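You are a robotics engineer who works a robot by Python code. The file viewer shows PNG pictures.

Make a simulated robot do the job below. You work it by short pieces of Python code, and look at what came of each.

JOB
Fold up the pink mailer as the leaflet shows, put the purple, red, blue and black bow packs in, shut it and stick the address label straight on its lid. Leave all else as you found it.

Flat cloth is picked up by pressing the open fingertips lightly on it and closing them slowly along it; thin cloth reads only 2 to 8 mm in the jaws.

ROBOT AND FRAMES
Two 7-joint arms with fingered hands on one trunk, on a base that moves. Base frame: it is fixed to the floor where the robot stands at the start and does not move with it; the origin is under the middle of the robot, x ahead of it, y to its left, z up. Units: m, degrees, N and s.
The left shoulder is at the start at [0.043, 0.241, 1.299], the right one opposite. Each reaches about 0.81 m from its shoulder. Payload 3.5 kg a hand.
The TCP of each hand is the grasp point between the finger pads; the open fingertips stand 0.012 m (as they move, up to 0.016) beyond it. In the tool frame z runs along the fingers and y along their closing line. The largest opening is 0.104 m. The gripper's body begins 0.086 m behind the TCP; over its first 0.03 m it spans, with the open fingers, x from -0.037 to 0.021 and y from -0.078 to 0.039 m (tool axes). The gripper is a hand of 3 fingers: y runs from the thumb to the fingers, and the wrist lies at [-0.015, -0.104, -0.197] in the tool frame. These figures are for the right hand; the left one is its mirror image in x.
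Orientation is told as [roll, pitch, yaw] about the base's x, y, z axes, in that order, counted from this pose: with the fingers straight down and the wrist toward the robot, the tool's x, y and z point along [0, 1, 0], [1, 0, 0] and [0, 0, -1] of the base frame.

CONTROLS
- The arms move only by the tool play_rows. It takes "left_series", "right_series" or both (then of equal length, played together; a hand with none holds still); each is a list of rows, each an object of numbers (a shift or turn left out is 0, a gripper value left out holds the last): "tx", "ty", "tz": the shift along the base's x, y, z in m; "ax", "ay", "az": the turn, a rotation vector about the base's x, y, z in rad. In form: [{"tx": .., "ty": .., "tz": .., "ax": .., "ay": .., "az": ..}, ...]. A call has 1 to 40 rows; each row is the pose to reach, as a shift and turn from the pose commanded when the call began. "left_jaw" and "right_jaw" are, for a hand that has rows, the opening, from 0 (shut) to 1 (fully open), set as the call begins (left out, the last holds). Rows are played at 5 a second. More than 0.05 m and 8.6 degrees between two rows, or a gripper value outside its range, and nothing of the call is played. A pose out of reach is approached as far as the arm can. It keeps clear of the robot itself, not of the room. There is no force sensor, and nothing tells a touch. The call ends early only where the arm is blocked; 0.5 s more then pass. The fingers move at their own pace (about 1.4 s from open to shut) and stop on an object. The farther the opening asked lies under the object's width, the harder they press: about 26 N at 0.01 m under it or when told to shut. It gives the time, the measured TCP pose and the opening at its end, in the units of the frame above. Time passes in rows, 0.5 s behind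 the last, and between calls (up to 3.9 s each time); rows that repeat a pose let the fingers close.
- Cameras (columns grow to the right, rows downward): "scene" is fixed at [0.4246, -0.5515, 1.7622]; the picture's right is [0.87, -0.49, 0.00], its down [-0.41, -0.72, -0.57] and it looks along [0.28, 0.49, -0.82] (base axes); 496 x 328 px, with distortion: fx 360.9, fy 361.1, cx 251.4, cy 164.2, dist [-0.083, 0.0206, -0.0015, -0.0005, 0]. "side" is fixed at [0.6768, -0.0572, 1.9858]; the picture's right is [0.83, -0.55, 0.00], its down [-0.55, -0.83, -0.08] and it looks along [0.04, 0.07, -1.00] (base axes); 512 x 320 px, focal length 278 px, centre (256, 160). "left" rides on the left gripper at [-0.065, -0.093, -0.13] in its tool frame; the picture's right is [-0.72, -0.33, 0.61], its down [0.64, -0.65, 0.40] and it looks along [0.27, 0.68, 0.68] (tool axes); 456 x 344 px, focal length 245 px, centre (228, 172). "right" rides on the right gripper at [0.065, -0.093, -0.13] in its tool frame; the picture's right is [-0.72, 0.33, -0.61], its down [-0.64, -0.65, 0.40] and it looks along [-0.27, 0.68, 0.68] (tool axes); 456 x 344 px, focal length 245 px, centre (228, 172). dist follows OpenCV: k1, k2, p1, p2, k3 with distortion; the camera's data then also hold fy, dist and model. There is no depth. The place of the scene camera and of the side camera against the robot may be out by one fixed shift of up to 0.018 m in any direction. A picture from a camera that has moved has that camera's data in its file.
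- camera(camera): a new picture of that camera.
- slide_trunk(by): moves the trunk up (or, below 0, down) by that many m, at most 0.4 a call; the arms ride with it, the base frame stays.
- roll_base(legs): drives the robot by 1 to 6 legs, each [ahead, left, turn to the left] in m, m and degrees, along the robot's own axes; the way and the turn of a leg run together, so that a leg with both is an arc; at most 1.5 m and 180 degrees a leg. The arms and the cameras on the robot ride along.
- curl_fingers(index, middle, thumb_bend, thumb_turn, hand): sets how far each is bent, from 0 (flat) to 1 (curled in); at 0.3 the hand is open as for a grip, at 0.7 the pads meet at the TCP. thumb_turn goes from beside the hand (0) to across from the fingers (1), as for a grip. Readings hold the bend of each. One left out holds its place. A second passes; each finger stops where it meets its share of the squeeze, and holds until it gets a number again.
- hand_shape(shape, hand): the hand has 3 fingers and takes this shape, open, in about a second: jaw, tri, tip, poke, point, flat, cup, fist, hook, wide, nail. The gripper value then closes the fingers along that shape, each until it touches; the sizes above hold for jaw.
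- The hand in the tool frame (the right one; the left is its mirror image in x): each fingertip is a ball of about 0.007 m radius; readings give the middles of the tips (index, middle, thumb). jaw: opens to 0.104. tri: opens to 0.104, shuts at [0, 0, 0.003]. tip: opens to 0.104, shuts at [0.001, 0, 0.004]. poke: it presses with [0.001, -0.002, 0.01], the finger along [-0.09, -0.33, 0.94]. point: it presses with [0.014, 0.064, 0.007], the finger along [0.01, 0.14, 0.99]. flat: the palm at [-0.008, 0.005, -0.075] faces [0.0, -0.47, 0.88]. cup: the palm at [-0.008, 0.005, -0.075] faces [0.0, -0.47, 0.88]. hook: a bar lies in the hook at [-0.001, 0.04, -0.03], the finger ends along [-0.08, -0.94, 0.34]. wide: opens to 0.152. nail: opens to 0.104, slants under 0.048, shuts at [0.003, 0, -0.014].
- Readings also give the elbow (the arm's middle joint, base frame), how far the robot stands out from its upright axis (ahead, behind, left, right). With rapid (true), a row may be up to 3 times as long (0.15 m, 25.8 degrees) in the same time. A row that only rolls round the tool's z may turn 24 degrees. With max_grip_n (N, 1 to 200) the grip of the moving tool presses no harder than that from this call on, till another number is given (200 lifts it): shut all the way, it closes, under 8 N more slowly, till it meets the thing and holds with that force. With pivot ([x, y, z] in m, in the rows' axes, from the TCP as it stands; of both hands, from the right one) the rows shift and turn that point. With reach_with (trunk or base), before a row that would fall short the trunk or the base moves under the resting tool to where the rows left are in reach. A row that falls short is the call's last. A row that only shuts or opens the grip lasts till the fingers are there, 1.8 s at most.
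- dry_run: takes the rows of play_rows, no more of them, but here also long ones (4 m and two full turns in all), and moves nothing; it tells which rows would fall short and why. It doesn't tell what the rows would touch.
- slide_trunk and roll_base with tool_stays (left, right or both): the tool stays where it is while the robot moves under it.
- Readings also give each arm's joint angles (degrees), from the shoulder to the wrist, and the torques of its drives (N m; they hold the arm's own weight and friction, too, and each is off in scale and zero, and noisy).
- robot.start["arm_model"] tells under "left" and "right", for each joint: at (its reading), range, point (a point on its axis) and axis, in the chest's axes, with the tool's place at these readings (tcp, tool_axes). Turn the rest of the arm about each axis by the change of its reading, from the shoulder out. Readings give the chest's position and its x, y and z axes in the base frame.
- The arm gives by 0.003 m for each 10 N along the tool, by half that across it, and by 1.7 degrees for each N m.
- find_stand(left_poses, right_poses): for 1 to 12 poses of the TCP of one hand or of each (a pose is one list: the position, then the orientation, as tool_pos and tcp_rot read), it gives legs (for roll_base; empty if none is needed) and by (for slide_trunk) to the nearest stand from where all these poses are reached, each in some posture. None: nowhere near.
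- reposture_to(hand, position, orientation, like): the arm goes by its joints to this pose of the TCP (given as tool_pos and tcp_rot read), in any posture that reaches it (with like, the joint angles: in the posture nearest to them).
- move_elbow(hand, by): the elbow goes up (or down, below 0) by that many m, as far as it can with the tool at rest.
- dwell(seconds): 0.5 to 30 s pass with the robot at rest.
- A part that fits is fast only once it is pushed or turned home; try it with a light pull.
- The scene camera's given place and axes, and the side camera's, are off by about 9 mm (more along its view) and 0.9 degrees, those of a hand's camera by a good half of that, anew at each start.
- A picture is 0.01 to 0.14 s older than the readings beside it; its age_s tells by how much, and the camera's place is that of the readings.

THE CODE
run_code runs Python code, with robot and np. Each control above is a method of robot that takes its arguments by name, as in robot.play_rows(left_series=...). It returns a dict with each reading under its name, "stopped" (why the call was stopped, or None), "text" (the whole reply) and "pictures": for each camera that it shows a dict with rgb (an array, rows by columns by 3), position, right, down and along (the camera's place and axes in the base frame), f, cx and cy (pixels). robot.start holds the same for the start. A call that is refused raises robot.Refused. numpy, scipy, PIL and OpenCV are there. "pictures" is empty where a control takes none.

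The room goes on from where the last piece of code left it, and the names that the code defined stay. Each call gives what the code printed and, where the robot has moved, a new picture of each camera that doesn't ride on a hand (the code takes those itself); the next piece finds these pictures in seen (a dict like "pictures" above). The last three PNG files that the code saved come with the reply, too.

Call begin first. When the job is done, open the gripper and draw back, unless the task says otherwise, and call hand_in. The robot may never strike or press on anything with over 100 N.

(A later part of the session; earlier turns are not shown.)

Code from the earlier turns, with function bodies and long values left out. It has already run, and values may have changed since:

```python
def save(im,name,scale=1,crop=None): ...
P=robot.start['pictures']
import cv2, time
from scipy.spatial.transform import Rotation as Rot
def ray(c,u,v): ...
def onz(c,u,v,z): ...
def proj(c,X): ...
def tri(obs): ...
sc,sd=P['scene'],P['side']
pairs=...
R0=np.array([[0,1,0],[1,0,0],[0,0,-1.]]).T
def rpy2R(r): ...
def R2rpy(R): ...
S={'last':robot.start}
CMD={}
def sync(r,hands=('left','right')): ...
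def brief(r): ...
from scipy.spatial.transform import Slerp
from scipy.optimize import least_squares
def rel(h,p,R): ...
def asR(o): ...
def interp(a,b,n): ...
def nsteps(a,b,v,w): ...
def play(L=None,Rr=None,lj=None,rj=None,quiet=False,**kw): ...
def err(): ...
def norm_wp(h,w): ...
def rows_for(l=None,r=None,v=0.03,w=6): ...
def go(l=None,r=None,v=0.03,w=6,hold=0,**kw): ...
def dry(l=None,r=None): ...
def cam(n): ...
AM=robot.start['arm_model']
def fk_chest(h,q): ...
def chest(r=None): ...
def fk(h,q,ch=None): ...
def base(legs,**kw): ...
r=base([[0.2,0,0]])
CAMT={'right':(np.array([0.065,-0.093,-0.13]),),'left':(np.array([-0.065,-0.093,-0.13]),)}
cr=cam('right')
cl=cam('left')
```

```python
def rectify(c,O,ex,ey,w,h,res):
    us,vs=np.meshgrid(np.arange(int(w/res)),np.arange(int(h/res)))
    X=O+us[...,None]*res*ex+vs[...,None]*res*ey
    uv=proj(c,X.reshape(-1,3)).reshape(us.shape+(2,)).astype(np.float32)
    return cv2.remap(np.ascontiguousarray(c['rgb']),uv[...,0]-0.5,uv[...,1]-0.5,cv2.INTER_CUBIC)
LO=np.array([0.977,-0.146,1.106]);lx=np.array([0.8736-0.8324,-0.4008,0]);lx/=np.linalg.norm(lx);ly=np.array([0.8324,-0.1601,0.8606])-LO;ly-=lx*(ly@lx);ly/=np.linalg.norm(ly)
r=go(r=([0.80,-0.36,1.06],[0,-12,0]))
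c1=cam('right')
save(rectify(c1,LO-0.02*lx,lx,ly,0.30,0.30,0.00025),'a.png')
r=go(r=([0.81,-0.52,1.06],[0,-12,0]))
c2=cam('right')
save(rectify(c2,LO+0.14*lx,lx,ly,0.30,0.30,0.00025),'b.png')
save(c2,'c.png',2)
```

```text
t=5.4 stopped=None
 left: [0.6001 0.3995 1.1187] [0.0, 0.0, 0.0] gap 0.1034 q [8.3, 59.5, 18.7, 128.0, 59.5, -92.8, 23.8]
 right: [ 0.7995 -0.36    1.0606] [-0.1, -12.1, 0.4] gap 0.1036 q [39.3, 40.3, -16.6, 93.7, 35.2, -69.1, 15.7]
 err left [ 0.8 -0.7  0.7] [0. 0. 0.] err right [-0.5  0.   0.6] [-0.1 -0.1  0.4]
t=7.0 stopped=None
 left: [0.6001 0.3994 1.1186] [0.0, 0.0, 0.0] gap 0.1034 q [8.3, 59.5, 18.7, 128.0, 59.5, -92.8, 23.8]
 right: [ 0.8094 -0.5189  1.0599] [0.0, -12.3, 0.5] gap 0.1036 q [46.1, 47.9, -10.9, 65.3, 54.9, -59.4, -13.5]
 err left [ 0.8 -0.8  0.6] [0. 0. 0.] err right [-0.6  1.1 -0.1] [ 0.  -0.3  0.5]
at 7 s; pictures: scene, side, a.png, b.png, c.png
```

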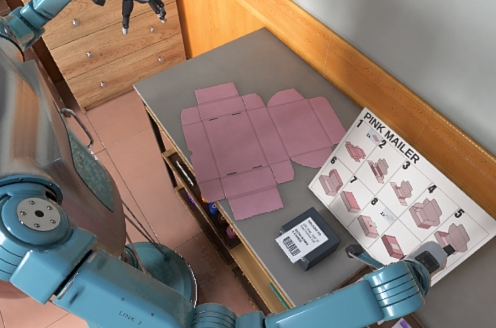

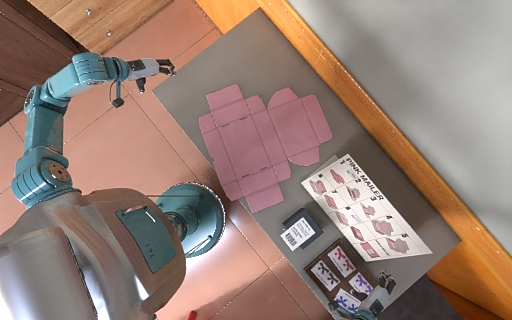

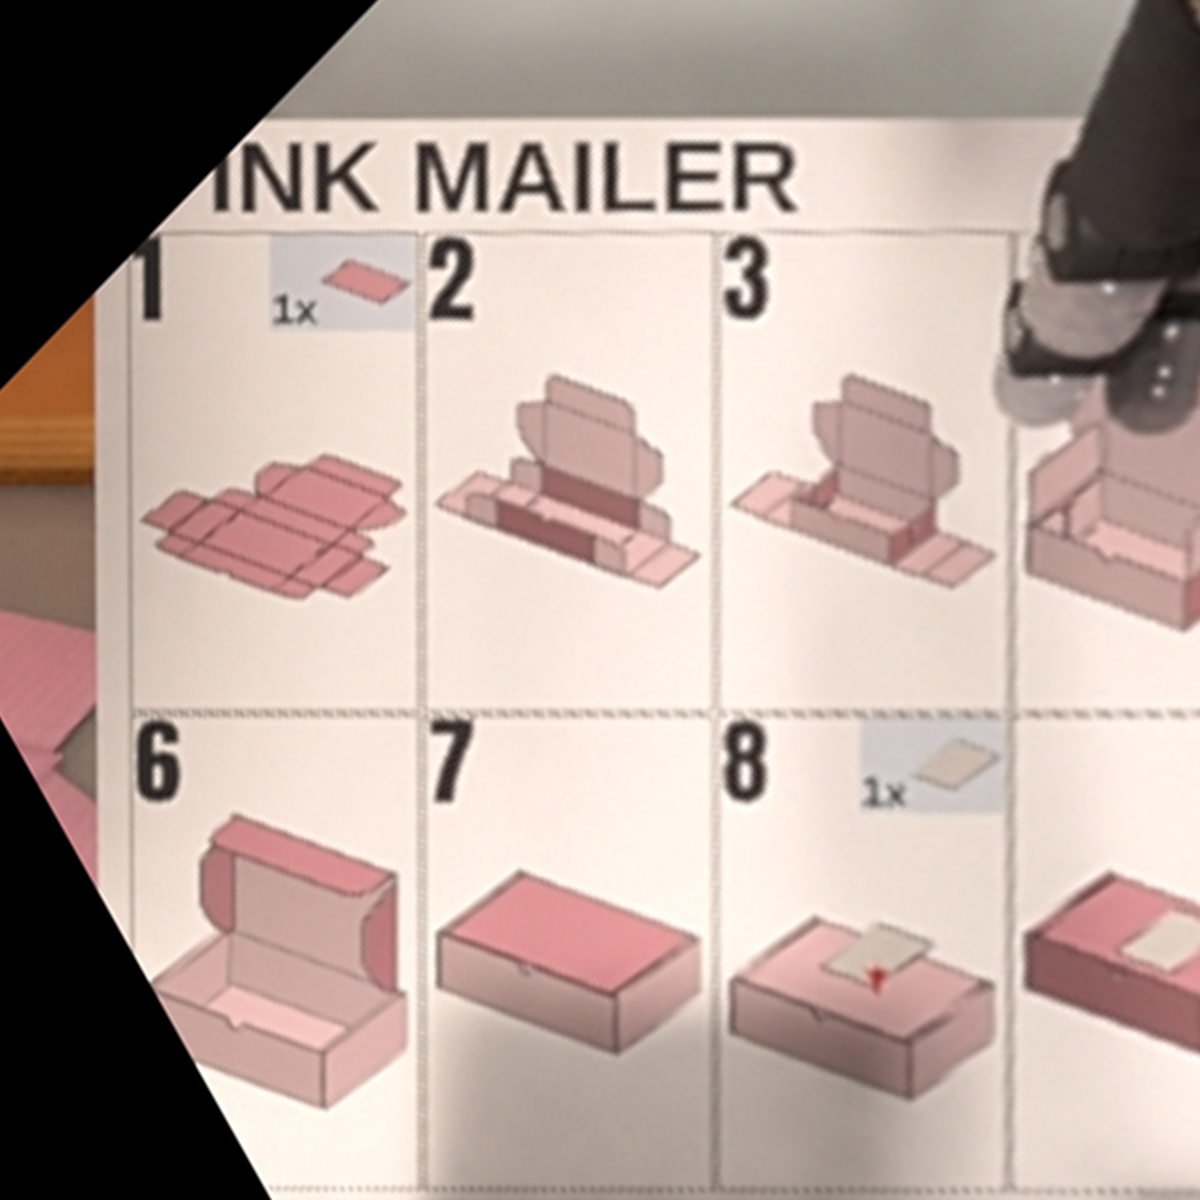

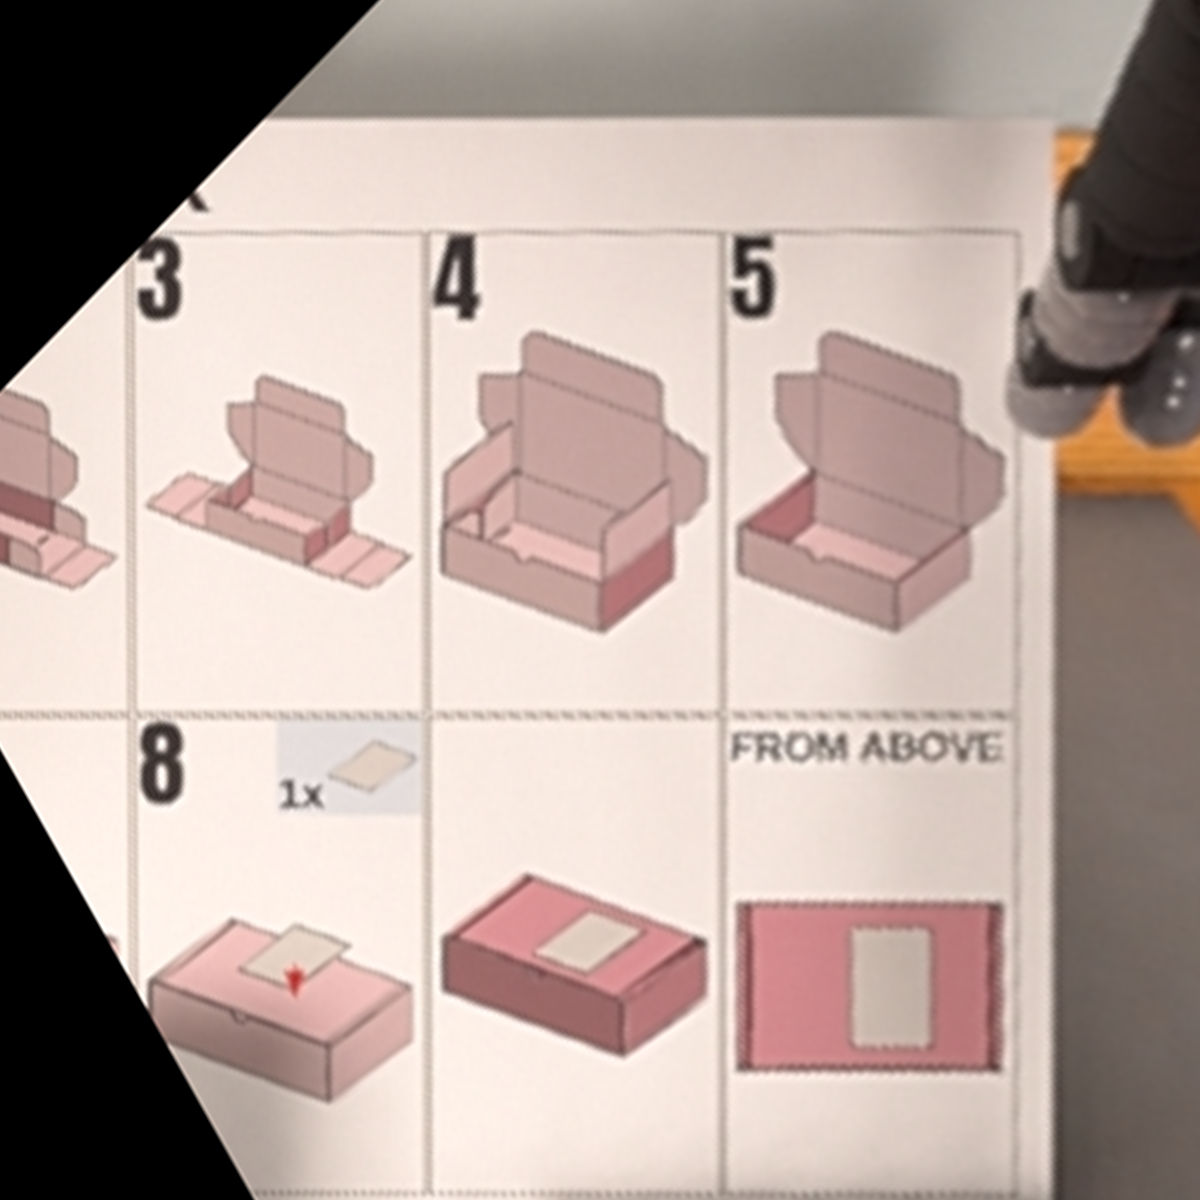

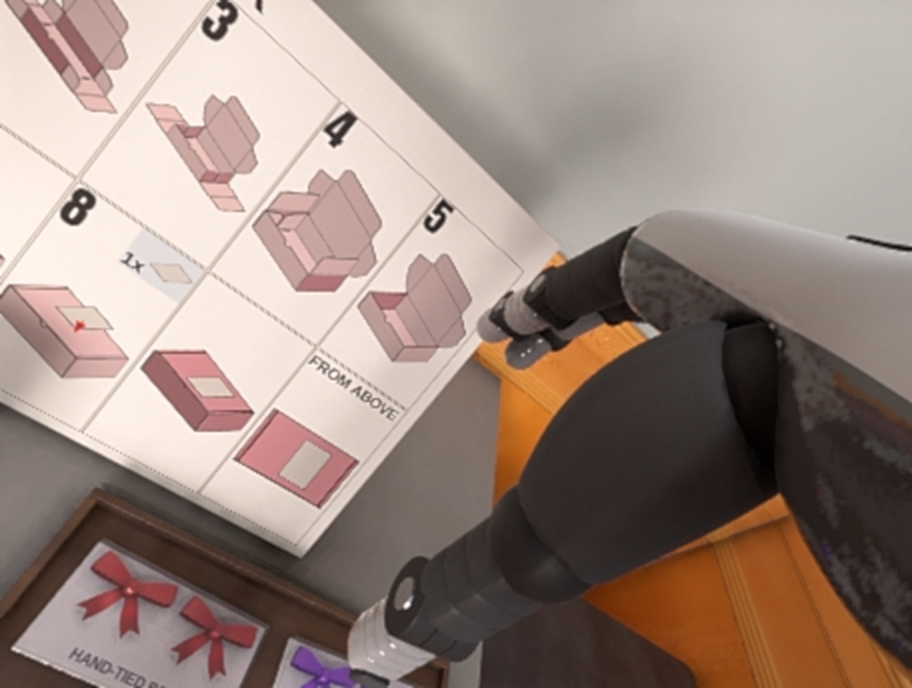

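```python
PICS={}
r=go(r=[([0.72,-0.35,1.10],[0,0,0]),([0.72,-0.12,1.06],[0,15,0])],l=[([0.62,0.4,1.10],[0,0,0]),([0.74,0.36,1.06],[0,15,0])])
PICS['r1']=cam('right');PICS['l1']=cam('left')
save(PICS['r1'],'a.png',3);save(PICS['l1'],'b.png',3)
```

```text
t=10.4 stopped=None
 left: [0.7408 0.3605 1.0594] [0.0, 15.2, 0.0] gap 0.1034 q [53.0, 40.5, -24.8, 84.7, 46.1, -96.6, 15.1]
 right: [ 0.7201 -0.118   1.0594] [-0.2, 14.7, 0.4] gap 0.1036 q [56.8, 15.5, -39.8, 93.7, 32.0, -107.5, 41.3]
 err left [ 0.8  0.5 -0.6] [0.  0.2 0. ] err right [ 0.1  2.  -0.6] [-0.2 -0.3  0.5]
at 10 s; pictures: scene, side, a.png, b.png
```

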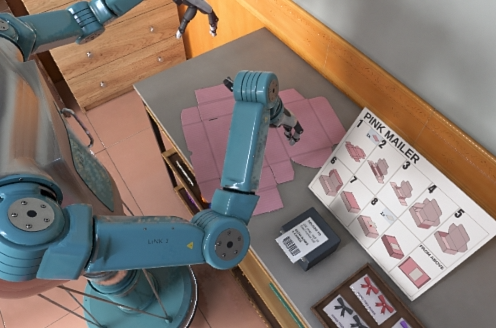

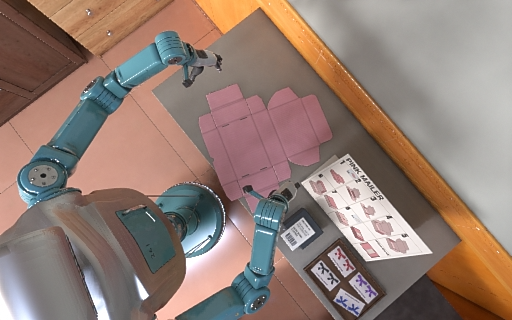

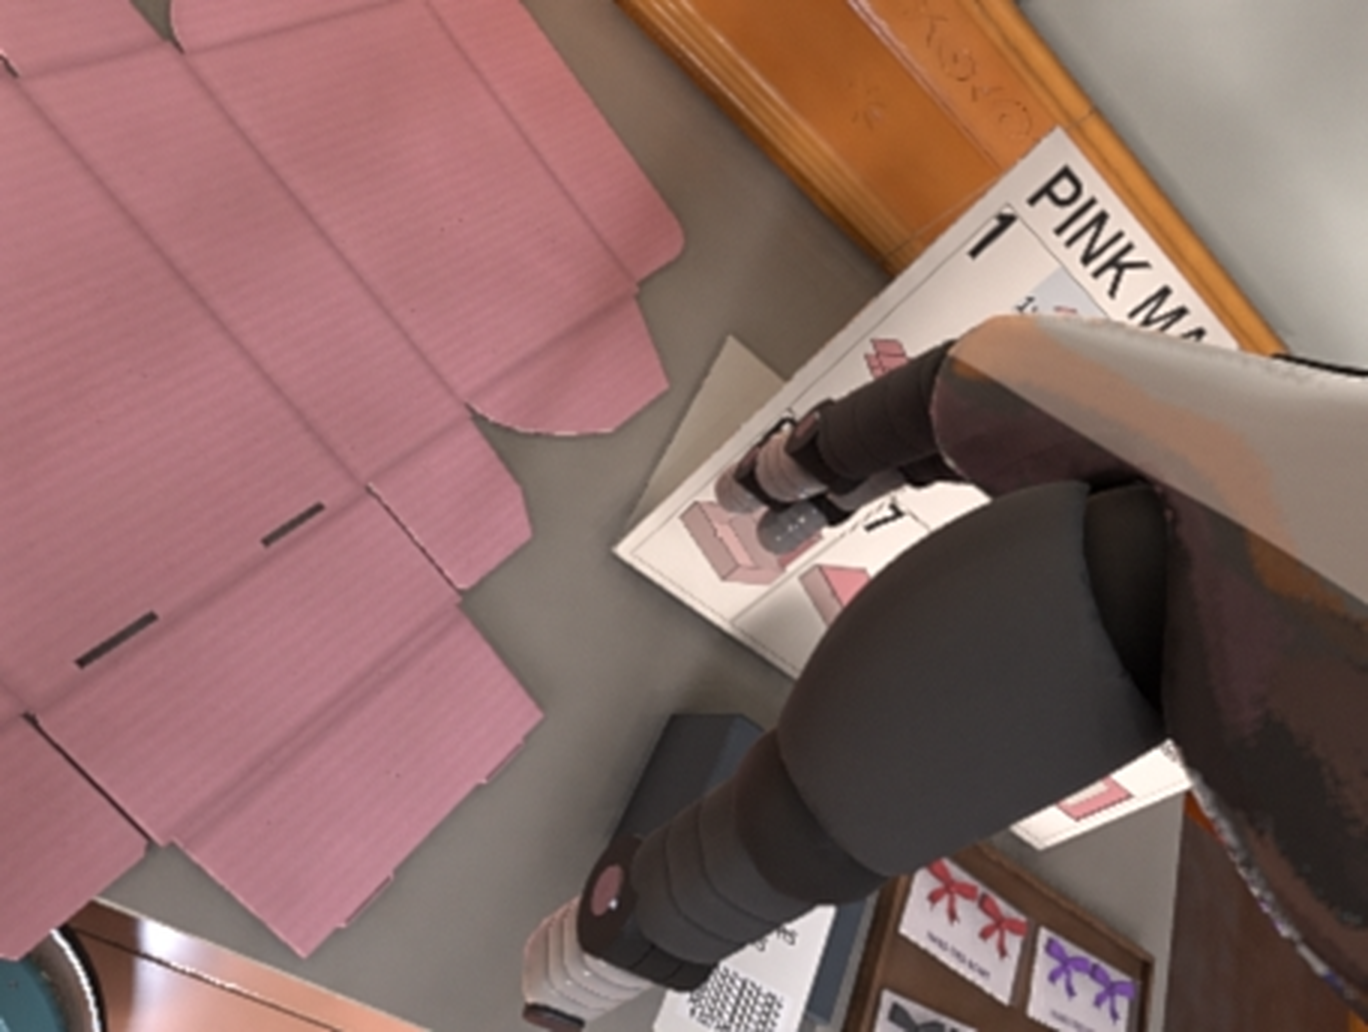

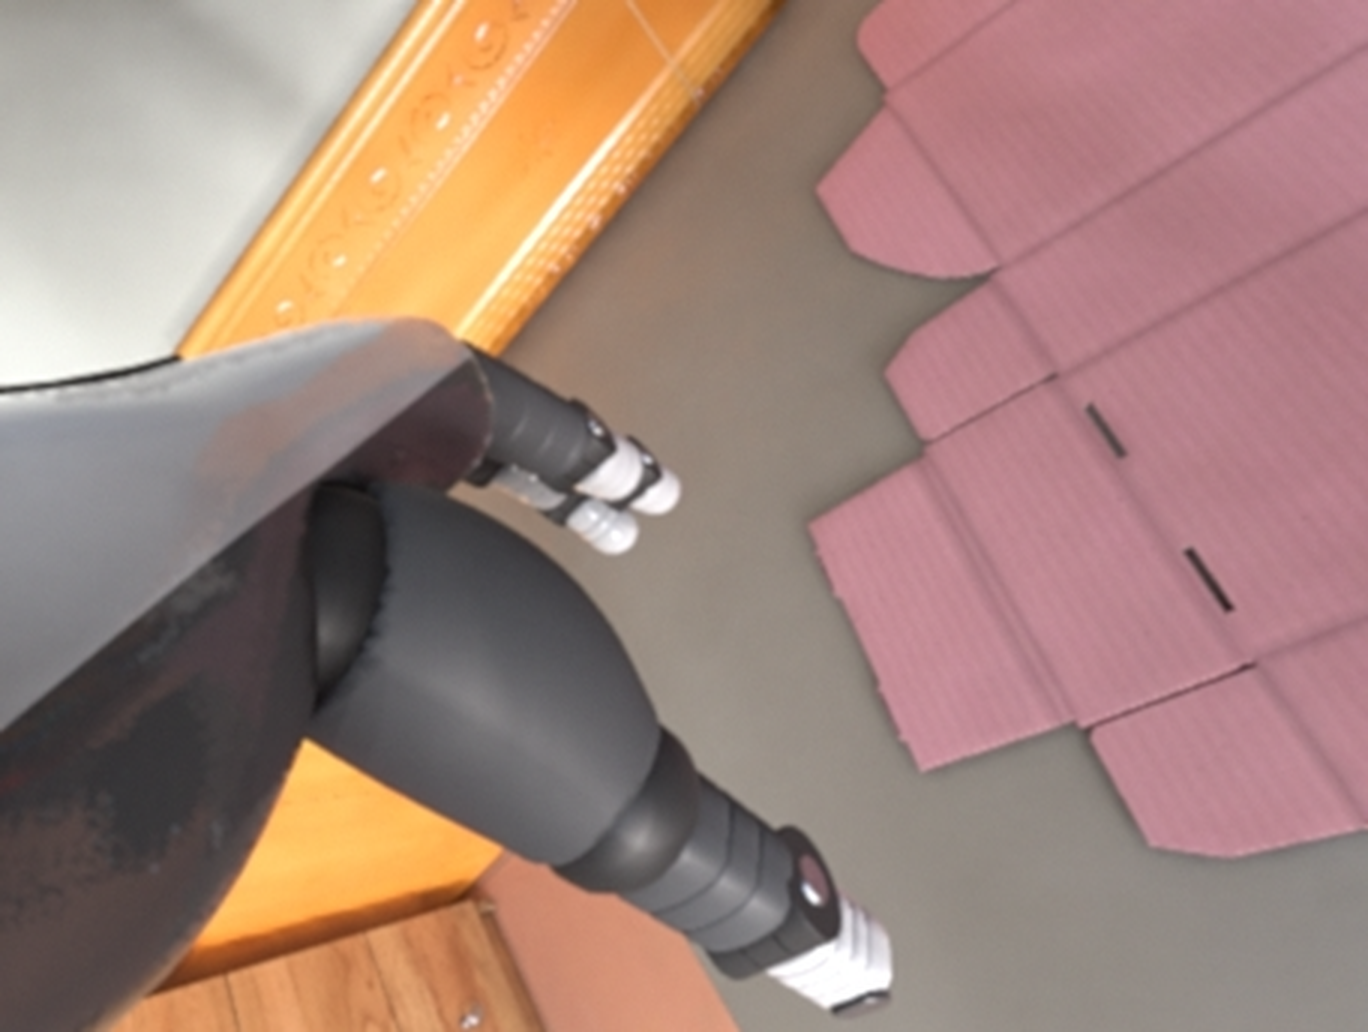

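```python
views_r=[([0.70,-0.05,1.00],[0,10,0]),([0.66,-0.04,0.98],[0,0,30]),([0.76,-0.06,1.02],[0,5,55]),([0.70,0.02,1.04],[15,0,10]),([0.66,-0.02,1.0],[-10,0,-20]),([0.80,0.05,1.0],[0,0,20])]
for i,vw in enumerate(views_r):
    r=go(r=vw,hold=2,quiet=True);err();PICS[f'r{i+2}']=cam('right')
r=go(r=([0.62,-0.25,1.08],[0,0,0]),quiet=True)
views_l=[([0.74,0.26,1.00],[0,10,-10]),([0.70,0.24,0.98],[0,0,-45]),([0.80,0.22,1.02],[0,5,-70]),([0.72,0.15,1.04],[-15,0,-20]),([0.68,0.20,1.0],[10,0,10]),([0.82,0.12,1.0],[0,0,-35])]
for i,vw in enumerate(views_l):
    r=go(l=vw,hold=2,quiet=True);err();PICS[f'l{i+2}']=cam('left')
r=go(l=([0.62,0.42,1.08],[0,0,0]))
def montage(ims,cols,name,scale=1):
    ims=[x['rgb'] if isinstance(x,dict) else x for x in ims]
    h=max(i.shape[0] for i in ims);w=max(i.shape[1] for i in ims)
    rows=(len(ims)+cols-1)//cols;M=np.zeros((rows*h,cols*w,3),np.uint8)
    for k,i in enumerate(ims): M[k//cols*h:k//cols*h+i.shape[0],k%cols*w:k%cols*w+i.shape[1]]=i
    save(M,name,scale)
montage([PICS[f'r{i}'] for i in range(2,8)],3,'a.png',1.2);montage([PICS[f'l{i}'] for i in range(2,8)],3,'b.png',1.2)
```

```text
err left [ 0.4  0.8 -0.3] [ 0.  -0.1  0.1] err right [-0.2 -0.8  0.5] [ 0.1 -0.2  0.1]
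 err left [ 1.3 -0.6 -0.8] [ 0.  -0.1  0.1] err right [0.  0.5 0. ] [ 0.3 -0.1  0.2]
 err left [ 1.3 -0.7 -0.8] [ 0.  -0.1  0.1] err right [-0.8 -0.7 -0.7] [ 0.1 -0.3  0.2]
 err left [ 1.3 -0.9 -0.6] [ 0.  -0.1  0.1] err right [ 0.2  0.1 -0.3] [ 0.1 -0.3  0.3]
 err left [ 1.1 -0.9 -0.6] [ 0.  -0.1  0.1] err right [1.  0.1 0.6] [-0.2  0.2  0.1]
 err left [ 1.2 -1.  -0.6] [ 0.  -0.1  0.1] err right [-0.1 -0.8  0.6] [ 0.  -0.1  0.1]
 err left [ 1.1 -1.4 -0.3] [ 0.1  0.2 -0. ] err right [-1.1  1.1  0.9] [0.3 0.1 0.2]
 err left [0.2 1.1 0.3] [0.1 0.1 0.3] err right [-1.1  0.8  0.7] [0.3 0.1 0.2]
 err left [0.7 0.1 1. ] [-0.2  0.2 -0.1] err right [-0.8  1.4  1.6] [0.3 0.1 0.2]
 err left [ 1.1  0.2 -0.2] [-0.3 -0.1  0.1] err right [-0.5  1.1  1.4] [0.3 0.1 0.2]
 err left [ 0.1 -1.4  1.5] [-0.1 -0.1  0.1] err right [-0.6  1.1  1.5] [0.3 0.1 0.2]
 err left [ 1.4 -0.6  1.8] [-0.2  0.3 -0.2] err right [-0.8  1.3  1.6] [0.3 0.1 0.2]
t=38.6 stopped=None
 left: [0.6203 0.4196 1.08  ] [-0.1, -0.1, -0.2] gap 0.1034 q [-5.4, 74.4, 14.9, 121.1, 62.7, -69.3, 27.8]
 right: [ 0.6191 -0.2498  1.0791] [0.4, 0.1, 0.2] gap 0.1036 q [61.5, 65.6, -59.3, 135.6, 48.3, -83.5, 64.7]
 err left [ 0.3 -0.4  0. ] [-0.1 -0.1 -0.2] err right [-0.9  0.2 -0.9] [0.4 0.1 0.2]
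at 39 s; pictures: scene, side, a.png, b.png
```

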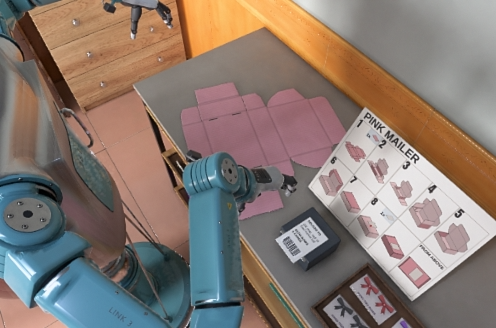

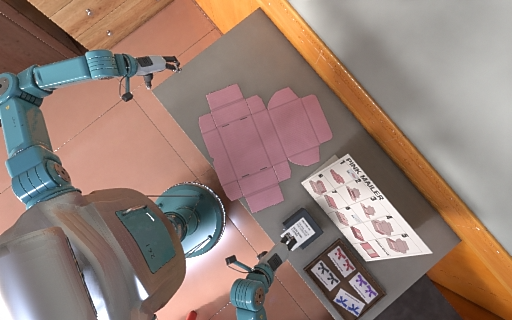

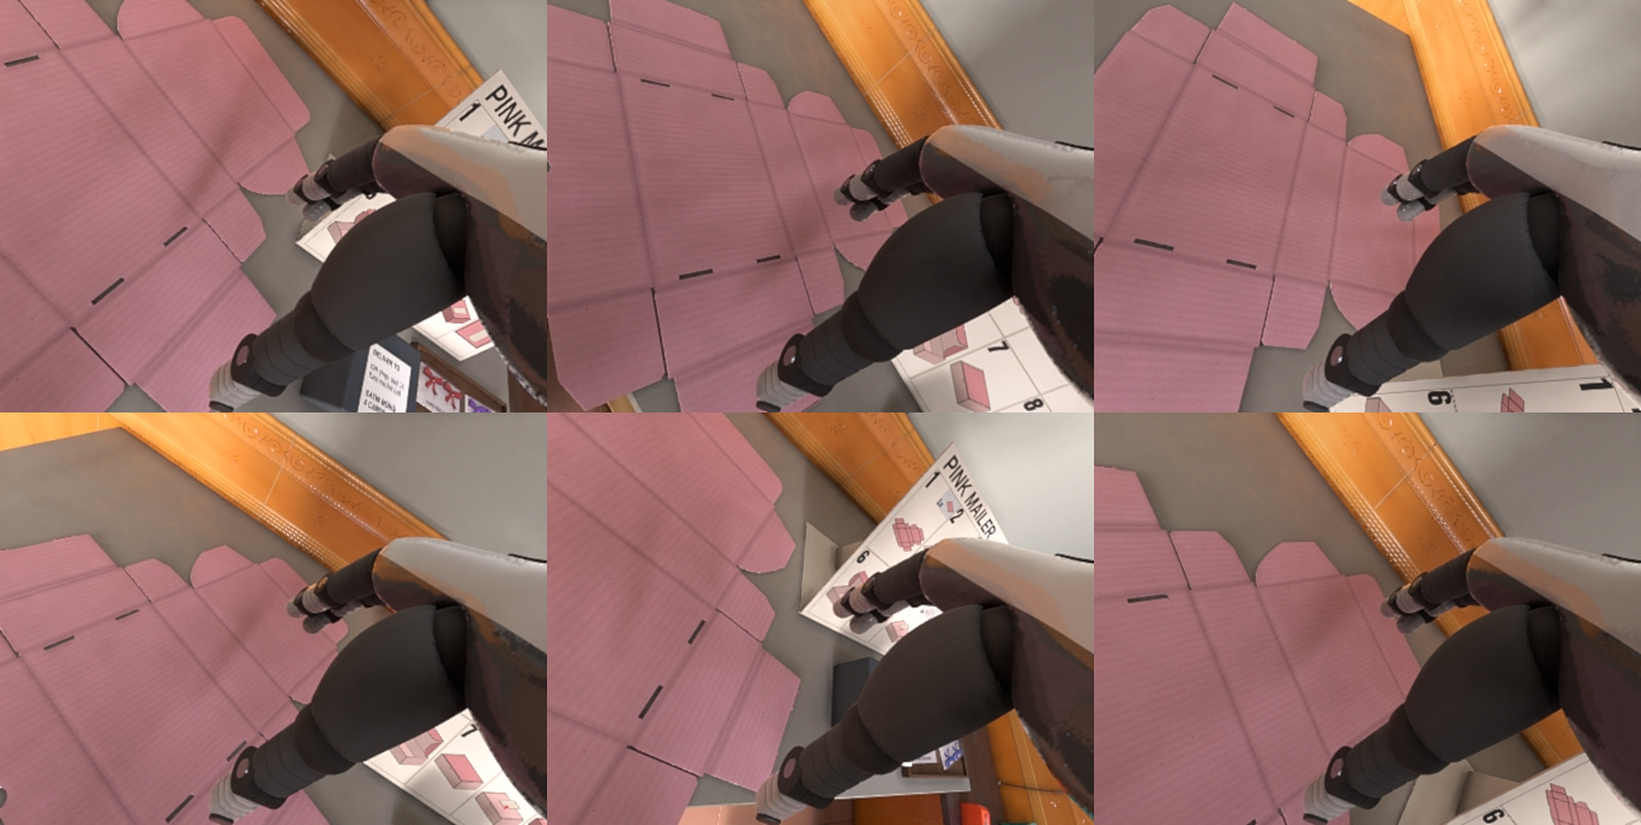

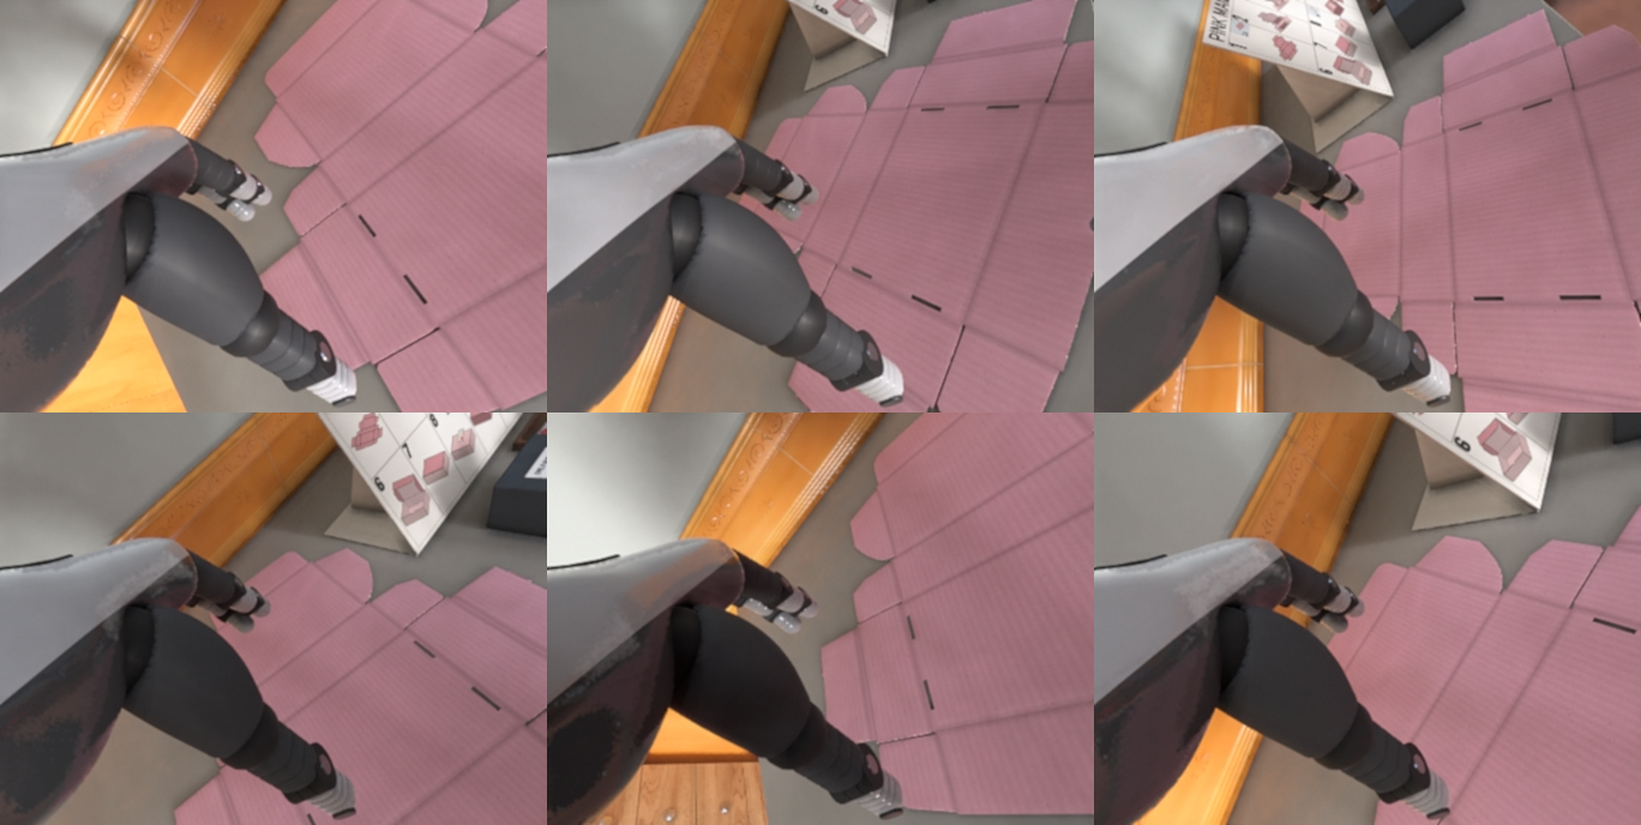

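```python
from scipy import ndimage as ndi
slots0=np.array([[0.7048,0.202,0.865],[0.7818,0.1864,0.865],[0.661,-0.0112,0.865],[0.7379,-0.0284,0.865]])
def find_slots(c,guess,win=0.03,res=0.0005):
    out={}
    for k,g in enumerate(guess):
        uv=proj(c,g)[0]
        H,W=c['rgb'].shape[:2]
        if not(12<uv[0]<W-12 and 5<uv[1]<H-5): continue
        O=g+np.array([-win,-win,0]);im=rectify(c,O,np.array([1.,0,0]),np.array([0,1.,0]),2*win,2*win,res).astype(float)
        red=im[...,0];bg=np.median(red);m=red<bg*0.78
        lab,n=ndi.label(m)
        best=None
        for j in range(1,n+1):
            ys,xs=np.nonzero(lab==j)
            if len(xs)<100 or xs.min()==0 or ys.min()==0 or xs.max()==m.shape[1]-1 or ys.max()==m.shape[0]-1: continue
            L=(xs.max()-xs.min())*res
            if 0.02<L<0.036 and (ys.max()-ys.min())*res<0.016:
                mm=ndi.binary_dilation(lab==j,iterations=2);w=np.clip(bg*0.9-red,0,None)*mm
                cy,cx=ndi.center_of_mass(w);best=O+np.array([cx*res,cy*res,0])
        if best is not None: out[k]=proj(c,best)[0]
    return out
OBS=[]
for n,c in PICS.items():
    o=find_slots(c,slots0)
    print(n,{k:np.round(onz(c,*v,0.865)[:2],4) for k,v in o.items()})
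    OBS+=[(n,k,v) for k,v in o.items()]
def corr(c,x):
    R=np.array([c['right'],c['down'],c['along']]).T
    d=dict(c);d['position']=np.array(c['position'])+R@x[:3];R2=R@Rot.from_rotvec(x[3:6]).as_matrix()
    d['right'],d['down'],d['along']=R2.T;return d
def res(x):
    X=x[12:].reshape(4,3);o=[]
    for n,k,v in OBS:
        c=corr(PICS[n],x[:6] if n[0]=='r' else x[6:12]);o+=list((proj(c,X[k])[0]-v)/0.8)
    o+=list(x[0:3]/0.004)+list(x[3:6]/0.008)+list(x[6:9]/0.004)+list(x[9:12]/0.008)
    o+=list((X[:,2]-X[:,2].mean())/0.0002)
    return np.array(o)
s=least_squares(res,np.r_[np.zeros(12),slots0.ravel()])
print(s.x[:6],s.x[6:12]);print(s.x[12:].reshape(4,3));print(np.round(s.fun*0.8,1))
print(np.sqrt(np.diag(np.linalg.inv(s.jac.T@s.jac))))
```

```text
r1 {2: array([ 0.6616, -0.0055]), 3: array([ 0.733 , -0.0205])}
l1 {}
r2 {1: array([0.7655, 0.1806]), 2: array([0.6562, 0.0031]), 3: array([ 0.7256, -0.0116])}
r3 {}
r4 {0: array([0.7044, 0.1801]), 1: array([0.7744, 0.1655]), 2: array([ 0.6636, -0.0144]), 3: array([ 0.7331, -0.029 ])}
r5 {0: array([0.692 , 0.1999]), 2: array([0.6508, 0.0044])}
r6 {}
r7 {1: array([0.7738, 0.191 ])}
l2 {}
l3 {}
l4 {}
l5 {}
l6 {0: array([0.6891, 0.205 ])}
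l7 {}
[-0.0014 -0.0014  0.0039  0.0088 -0.0027 -0.0076] [-0.0019 -0.      0.0007  0.0003 -0.0028  0.0006]
[[ 0.7094  0.2305  0.8118]
 [ 0.7917  0.2147  0.8117]
 [ 0.6642  0.0027  0.8117]
 [ 0.7463 -0.0135  0.8118]]
[ 0.5  0.2  0.3  0.2 -0.2 -0.5 -0.2  0.2 -0.3  0.1 -0.2  0.3 -0.2  0.2 -0.2 -0.3  0.2 -0.2 -0.1 -0.2  0.2 -0.4  0.2  0.5 -0.1 -0.  -0.3 -0.3  0.8  0.9 -0.3
 -0.8 -0.4 -0.   0.1  0.  -0.3  0.1  0.  -0.  -0.   0. ]
[0.0028 0.0019 0.0021 0.0049 0.0054 0.0045 0.0027 0.0027 0.0038 0.0069 0.0068 0.0078 0.0012 0.0025 0.0047 0.0014 0.0018 0.0047 0.001  0.001  0.0047 0.0009
 0.0009 0.0047]
at 39 s; pictures: none, as the robot has not moved
```

```python
slots0=s.x[12:].reshape(4,3).copy()
OBS=[]
for n,c in PICS.items():
    o=find_slots(c,slots0)
    print(n,{k:np.round(onz(c,*v,0.812)[:2],4) for k,v in o.items()})
    OBS+=[(n,k,v) for k,v in o.items()]
s=least_squares(res,np.r_[np.zeros(12),slots0.ravel()])
print(s.x[:6],s.x[6:12]);print(s.x[12:].reshape(4,3));print(np.round(s.fun*0.8,1))
print(np.sqrt(np.diag(np.linalg.inv(s.jac.T@s.jac))))
```

```text
r1 {2: array([0.6615, 0.0019]), 3: array([ 0.744 , -0.0154])}
l1 {0: array([0.7101, 0.2328]), 1: array([0.7906, 0.2159])}
r2 {1: array([0.7914, 0.2123]), 2: array([0.6612, 0.0009]), 3: array([ 0.744 , -0.0166])}
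r3 {0: array([0.7097, 0.2281]), 1: array([0.7916, 0.2107]), 2: array([ 0.6614, -0.0009]), 3: array([ 0.7448, -0.0189])}
r4 {0: array([0.7123, 0.2291]), 1: array([0.7951, 0.2118]), 2: array([ 0.6642, -0.0007]), 3: array([ 0.7463, -0.0179])}
r5 {0: array([0.707 , 0.2277]), 1: array([0.7888, 0.2105]), 2: array([ 0.659 , -0.0005]), 3: array([ 0.7412, -0.0179])}
r6 {2: array([0.6591, 0.0047]), 3: array([ 0.7413, -0.0128])}
r7 {1: array([0.7905, 0.2131])}
l2 {0: array([0.7085, 0.231 ]), 1: array([0.7891, 0.2142])}
l3 {0: array([0.7061, 0.2348]), 1: array([0.7875, 0.2183]), 2: array([0.6604, 0.0102]), 3: array([ 0.7412, -0.0072])}
l4 {0: array([0.7104, 0.2349]), 1: array([0.7904, 0.2184]), 2: array([0.6641, 0.0098]), 3: array([ 0.7438, -0.0074])}
l5 {2: array([0.6607, 0.0074]), 3: array([ 0.7409, -0.0091])}
l6 {0: array([0.7074, 0.2273]), 1: array([0.7882, 0.211 ])}
l7 {3: array([ 0.7417, -0.0099])}
[-0.0059 -0.001   0.0077  0.0032  0.0018 -0.0033] [-0.0018 -0.0005  0.0038  0.0001  0.0037  0.001 ]
[[ 0.7119  0.2327  0.8042]
 [ 0.7938  0.2156  0.8042]
 [ 0.6642  0.004   0.8042]
 [ 0.7461 -0.0132  0.8042]]
[ 0.2 -0.1  0.   0.2  0.5  0.2  0.1  0.  -0.5 -0.8 -0.7 -0.1 -0.8  0.3  0.1 -0.   0.   0.  -0.1 -0.2 -1.1 -0.1  0.1  0.4 -0.4  0.3 -0.3 -0.2 -0.3  0.1  0.8
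 -0.1  0.7  0.   0.7 -0.2  0.2  0.2  0.3 -0.3  0.2 -0.1  0.7  0.9 -0.3  0.3 -0.4  0.3 -0.2 -0.5  0.4 -0.3  0.1 -0.1  0.3  0.1  0.7  0.2  0.   0.2  0.6 -0.
 -0.   0.4  0.1 -0.6 -0.1 -0.7 -0.5  0.4 -0.2  0.6 -1.  -0.4 -1.2 -0.2  1.5  0.3  0.2 -0.3 -0.4 -0.1  0.8  0.   0.4  0.1 -0.   0.  -0.1  0.1]
[0.0018 0.0016 0.0012 0.0037 0.0045 0.003  0.002  0.002  0.0016 0.0044 0.0051 0.0036 0.0006 0.0006 0.0013 0.0006 0.0006 0.0013 0.0005 0.0005 0.0013 0.0005
 0.0006 0.0013]
at 39 s; pictures: none, as the robot has not moved
```

```python
CAL={'right':s.x[:6].copy(),'left':s.x[6:12].copy()}
SL=s.x[12:].reshape(4,3).copy()
def cam(n):
    c=robot.camera(camera=n)['pictures'][n]
    return corr(c,CAL[n]) if n in CAL else c
CP={n:corr(c,CAL['right' if n[0]=='r' else 'left']) for n,c in PICS.items()}
B0=SL.mean(0);d=(SL[0]+SL[1]-SL[2]-SL[3]);th=np.arctan2(-d[0],d[1]);print(B0,np.degrees(th))
def Rz(a): return Rot.from_euler('z',a).as_matrix()
RB=Rz(th)
def topview(c,O,R,u0,u1,v0,v1,res=0.0005,grid=0.02):
    # picture: up = +u, left = +v
    im=rectify(c,O+R[:,0]*u1+R[:,1]*v1,-R[:,1],-R[:,0],v1-v0,u1-u0,res)
    return im
def addgrid(im,u0,u1,v0,v1,res,grid=0.02):
    im=np.ascontiguousarray(im.astype(np.uint8))
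    for u in np.arange(np.ceil(u0/grid),u1/grid)*grid:
        y=int(round((u1-u)/res));cv2.line(im,(0,y),(12,y),(255,255,0),1);cv2.putText(im,f'{u*1000:.0f}',(14,y+4),0,0.4,(255,255,0),1)
    for v in np.arange(np.ceil(v0/grid),v1/grid)*grid:
        x=int(round((v1-v)/res));cv2.line(im,(x,0),(x,12),(255,255,0),1);cv2.putText(im,f'{v*1000:.0f}',(x-12,24),0,0.4,(255,255,0),1)
    for u in np.arange(np.ceil(u0/grid),u1/grid)*grid:
        for v in np.arange(np.ceil(v0/grid),v1/grid)*grid:
            cv2.circle(im,(int(round((v1-v)/res)),int(round((u1-u)/res))),1,(0,255,255),-1)
    return im
ext=(-0.16,0.38,-0.30,0.30)
acc=0;ws=0
for n,c in CP.items():
    im=topview(c,B0,RB,*ext,res=0.0004).astype(float)
    pink=((im[...,0]-im[...,1]>25)&(im[...,2]>im[...,1]))|0
    msk=np.ones(c['rgb'].shape,np.uint8)*255
    poly=np.array([[456,100],[320,100],[232,150],[232,200],[165,300],[165,344],[456,344]])
    if n[0]=='l': poly[:,0]=456-poly[:,0]
    cv2.fillPoly(msk,[poly],(0,0,0));cm=dict(c);cm['rgb']=msk
    m=(topview(cm,B0,RB,*ext,res=0.0004)[...,0]>250).astype(float)
    us,vs=np.meshgrid(np.arange(im.shape[1]),np.arange(im.shape[0]))
    X=B0+RB[:,0]*(ext[1]-vs[...,None]*0.0004)+RB[:,1]*(ext[3]-us[...,None]*0.0004)
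    dd=np.linalg.norm(X-c['position'],axis=-1);w=m*dd**-8*(((X-c['position'])@c['along'])>0.05)
    acc=acc+im*w[...,None];ws=ws+w
mos=acc/np.maximum(ws,1e-9)[...,None]
save(addgrid(np.clip(mos*1.2,0,255),*ext,0.0004),'a.png')
```

```text
[0.729  0.1098 0.8042] -11.779618862137173
at 39 s; pictures: a.png
```

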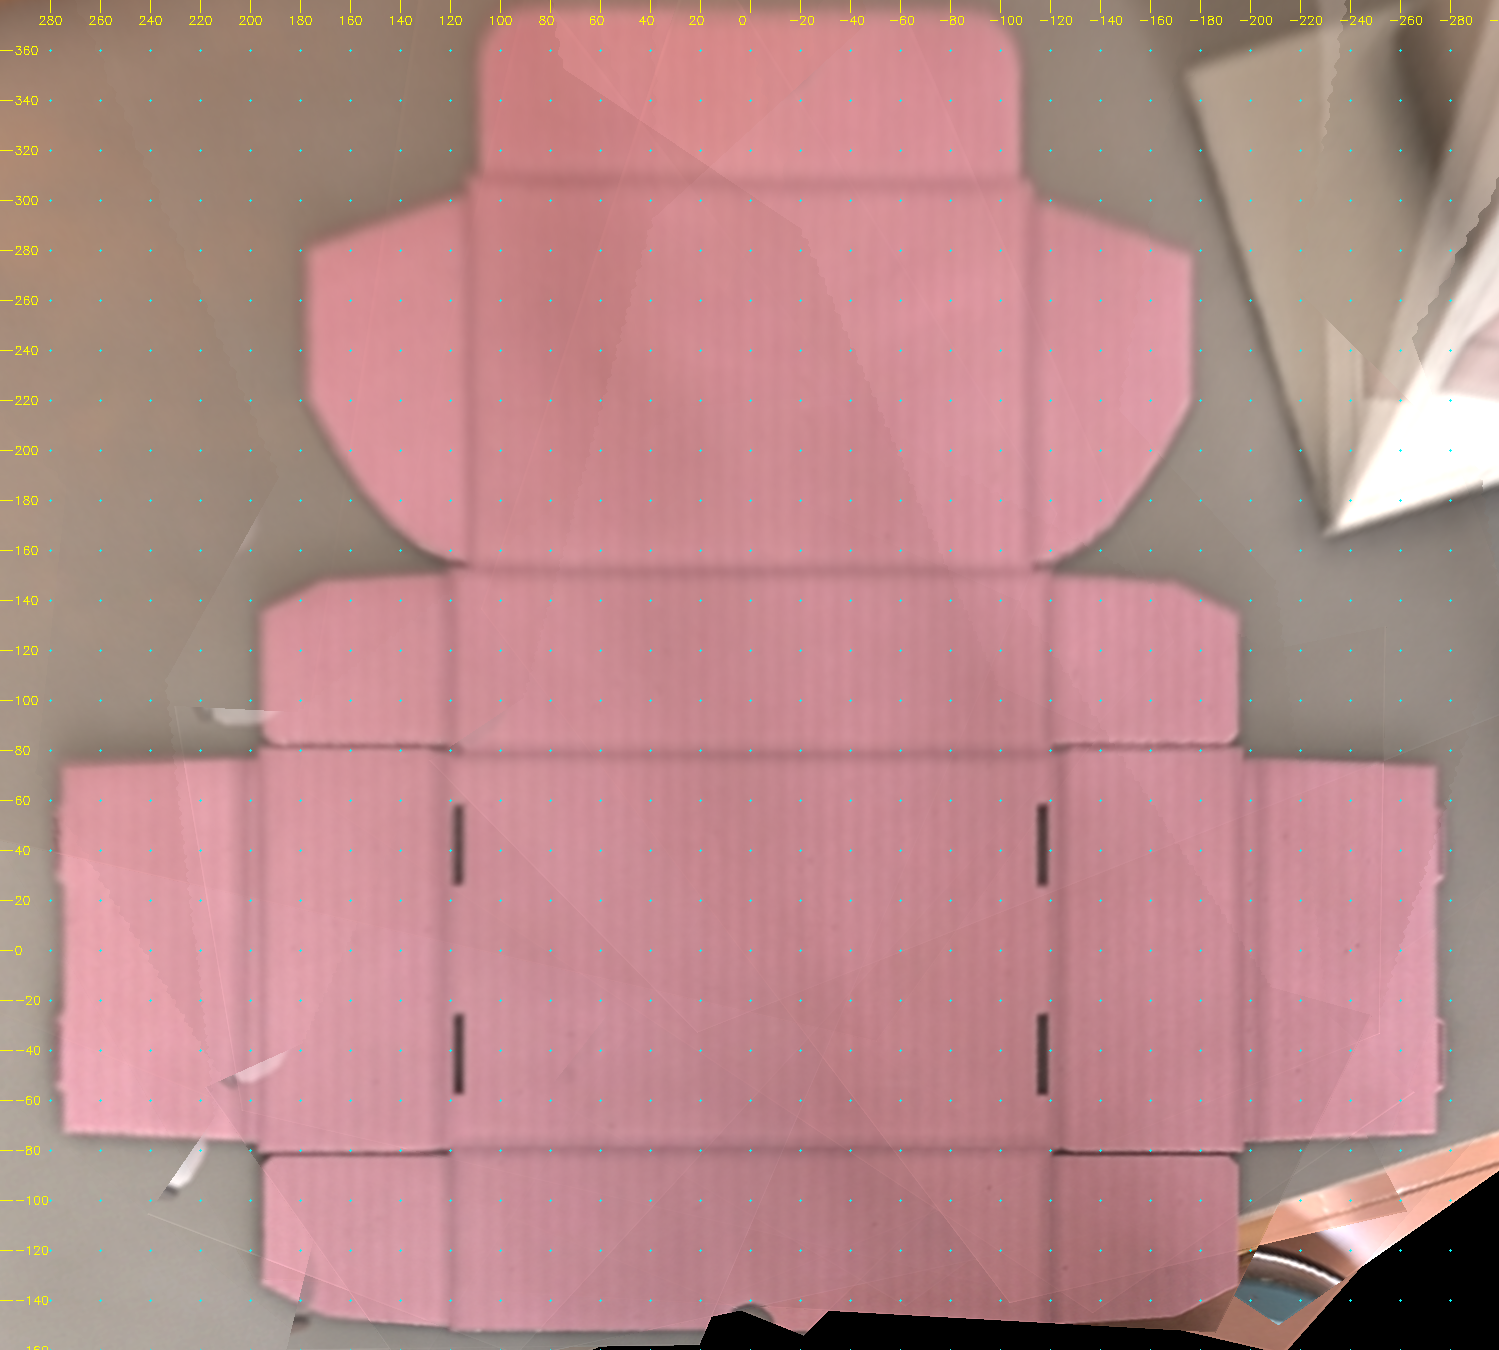

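```python
def Bw(u,v,z=0,O=None,R=None):
    O=B0 if O is None else O; R=RB if R is None else R
    return O+R@np.array([u,v,z])/1000.
# panel model (mm) in flat coordinates: name:(parent, hinge point, hinge axis (positive = folds up), polygon)
PAN={'base':(None,None,None,[(-79,-124),(79,-124),(79,124),(-79,124)]),
'front':('base',(-79,0),(0,1),[(-79,-120),(-79,120),(-152,120),(-152,10),(-142,0),(-152,-10),(-152,-120)]),
'back':('base',(79,0),(0,-1),[(79,-120),(79,120),(152,120),(152,-120)]),
'lid':('back',(152,0),(0,-1),[(152,-112),(152,112),(307,112),(307,-112)]),
'tuck':('lid',(307,0),(0,-1),[(307,-108),(307,108),(362,108),(373,103),(377,92),(377,-92),(373,-103),(362,-108)])}
for sn,sg in(('L',1),('R',-1)):
    PAN['fe'+sn]=('front',(0,120*sg),(sg,0),[(-82,120*sg),(-82,195*sg),(-133,195*sg),(-147,171*sg),(-150,120*sg)])
    PAN['be'+sn]=('back',(0,120*sg),(sg,0),[(82,120*sg),(82,195*sg),(135,195*sg),(147,171*sg),(150,120*sg)])
    PAN['side'+sn]=('base',(0,124*sg),(sg,0),[(-80.5,124*sg),(80.5,124*sg),(80.5,197*sg),(-80.5,197*sg)])
    PAN['strip'+sn]=('side'+sn,(0,197*sg),(sg,0),[(-76,197*sg),(76,197*sg),(76,204*sg),(-76,204*sg)])
    PAN['in'+sn]=('strip'+sn,(0,204*sg),(sg,0),[(-76,204*sg),(76,204*sg),(73,275*sg),(-73,275*sg)])
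    PAN['wing'+sn]=('lid',(0,112*sg),(sg,0),[(154,112*sg),(302,112*sg),(280,177*sg),(220,177*sg),(190,158*sg),(170,143*sg),(160,130*sg)])
def panT(name,ang):
    par,hp,ax,_=PAN[name]
    if par is None: return np.eye(3),np.zeros(3)
    Rp,tp=panT(par,ang);Ri=Rot.from_rotvec(np.array([*ax,0.])*np.radians(ang.get(name,0))).as_matrix();p=np.array([*hp,0.])
    return Rp@Ri,tp+Rp@(p-Ri@p)
BOX={'O':B0.copy(),'R':RB.copy(),'ang':{}}
def panpt(name,u,v,z=0,box=None):
    box=box or BOX;R,t=panT(name,box['ang']);return box['O']+box['R']@(R@np.array([u,v,z],float)+t)/1000
def overlay(c,box=None,scale=3,crop=None,col=(0,255,0),only=None,pts=None):
    box=box or BOX
    im=np.ascontiguousarray(cv2.resize(c['rgb'],None,fx=scale,fy=scale,interpolation=cv2.INTER_CUBIC))
    for n,(par,hp,ax,poly) in PAN.items():
        if only is not None and n not in only: continue
        X=np.array([panpt(n,u,v,0,box) for u,v in poly])
        for i in range(len(X)):
            a,b=X[i],X[(i+1)%len(X)];Q=a+(b-a)*np.linspace(0,1,12)[:,None]
            ok=(Q-c['position'])@c['along']>0.03
            if ok.sum()<2: continue
            uv=proj(c,Q[ok])*scale
            cv2.polylines(im,[np.round((uv-0.5)*16).astype(np.int32)],False,col,1,cv2.LINE_AA,4)
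    if pts is not None:
        for q in proj(c,pts)*scale: cv2.circle(im,(int(q[0]),int(q[1])),3,(255,255,0),-1)
    if crop: im=im[int(crop[1]*scale):int(crop[3]*scale),int(crop[0]*scale):int(crop[2]*scale)]
    return im
feat={'innerL1':(-73,275),'innerL2':(73,275),'innerR1':(-73,-275),'innerR2':(73,-275),'slotL1':(-42,117),'slotL2':(42,117),'slotR1':(-42,-117),'slotR2':(42,-117)}
extra={'wingL':((280,177),(881,266),(866,261)),'lidL':((152,116),(803,320),(804,329)),'lidR':((152,-116),(872,472),(864,473))}
for ci,(nm,c) in enumerate((('scene',sc),('side',sd))):
    W=[Bw(*feat[k]) for k in feat]+[Bw(*e[0]) for e in extra.values()]
    U=[np.array(pairs[k][ci])/3 for k in feat]+[np.array(e[1+ci])/3 for e in extra.values()]
    f=lambda x:np.r_[(proj(corr(c,x),np.array(W))-np.array(U)).ravel()/0.5,x[:3]/0.012,x[3:]/0.012]
    q=least_squares(f,np.zeros(6));CAL[nm]=q.x;print(nm,q.x,np.round(q.fun*0.5,1))
sc2,sd2=corr(sc,CAL['scene']),corr(sd,CAL['side'])
save(overlay(sc2,crop=(120,20,400,260),scale=4),'a.png');save(overlay(sd2,crop=(140,50,380,240),scale=5),'b.png')
for k,(a,b) in pairs.items():
    print(k,*tri([(sc2,a[0]/3,a[1]/3),(sd2,b[0]/3,b[1]/3)]))
for u,v in [(456,272),(780,680),(1008,958),(779,21),(1385,721)]:
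    print(onz(sd2,u/3,v/3,0.803))
```

```text
scene [-0.0018  0.0149  0.0109 -0.0041 -0.0029 -0.0074] [ 0.2 -0.   0.3 -0.3  0.   0.3  0.6 -0.7  0.3  0.2  0.6 -0.2 -0.2 -0.1 -0.1  0.2  0.2 -0.6 -1.1  0.4 -0.8  0.8 -0.1  0.6  0.5 -0.2 -0.1 -0.3]
side [ 0.0003 -0.0007 -0.0118  0.0116  0.0005  0.0002] [ 0.5 -0.4  0.1 -0.3  0.3 -0.   0.6 -0.2  0.1  0.2  0.   0.2 -0.2  0.2 -0.  -0.1  0.2 -0.5 -0.9 -0.1 -0.7  1.   0.  -0.  -0.5  0.5  0.   0. ]
table_nl [0.5237 0.5519 0.7867] [0.0001, 0.0001]
table_fl [1.1407 0.6102 0.7968] [0.0008, 0.0008]
innerL1 [0.7116 0.3923 0.8065] [0.0009, 0.0009]
innerL2 [0.8554 0.3633 0.804 ] [0.0002, 0.0002]
innerR1 [ 0.6009 -0.144   0.8056] [0.0007, 0.0007]
innerR2 [ 0.7421 -0.1741  0.8019] [0.0003, 0.0003]
slotL1 [0.7118 0.234  0.8043] [0.0004, 0.0004]
slotL2 [0.7938 0.2177 0.8015] [0.0012, 0.0012]
slotR1 [0.665  0.0042 0.8024] [0.0003, 0.0003]
slotR2 [ 0.7462 -0.0137  0.8058] [0.0001, 0.0001]
leaf_bl [ 0.845  -0.1525  0.8059] [0.0, 0.0]
leaf_tl [ 0.9951 -0.1385  1.0645] [0.0018, 0.0018]
leaf_br [ 0.8862 -0.5691  0.8143] [0.0031, 0.0031]
label1 [ 0.6484 -0.2728  0.8857] [0.0007, 0.0007]
label2 [ 0.6574 -0.3483  0.8762] [0.001, 0.001]
label3 [ 0.7746 -0.3347  0.8703] [0.0005, 0.0005]
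label4 [ 0.7627 -0.263   0.8798] [0.0002, 0.0002]
tray1 [ 0.6525 -0.4503  0.8092] [0.0013, 0.0013]
tray2 [ 0.8503 -0.4319  0.8109] [0.0012, 0.0012]
[0.5257 0.5437 0.803 ]
[ 0.597 -0.21   0.803]
[ 0.6503 -0.6919  0.803 ]
[1.1376 0.6072 0.803 ]
[ 1.2716 -0.7241  0.803 ]
at 39 s; pictures: a.png, b.png
```

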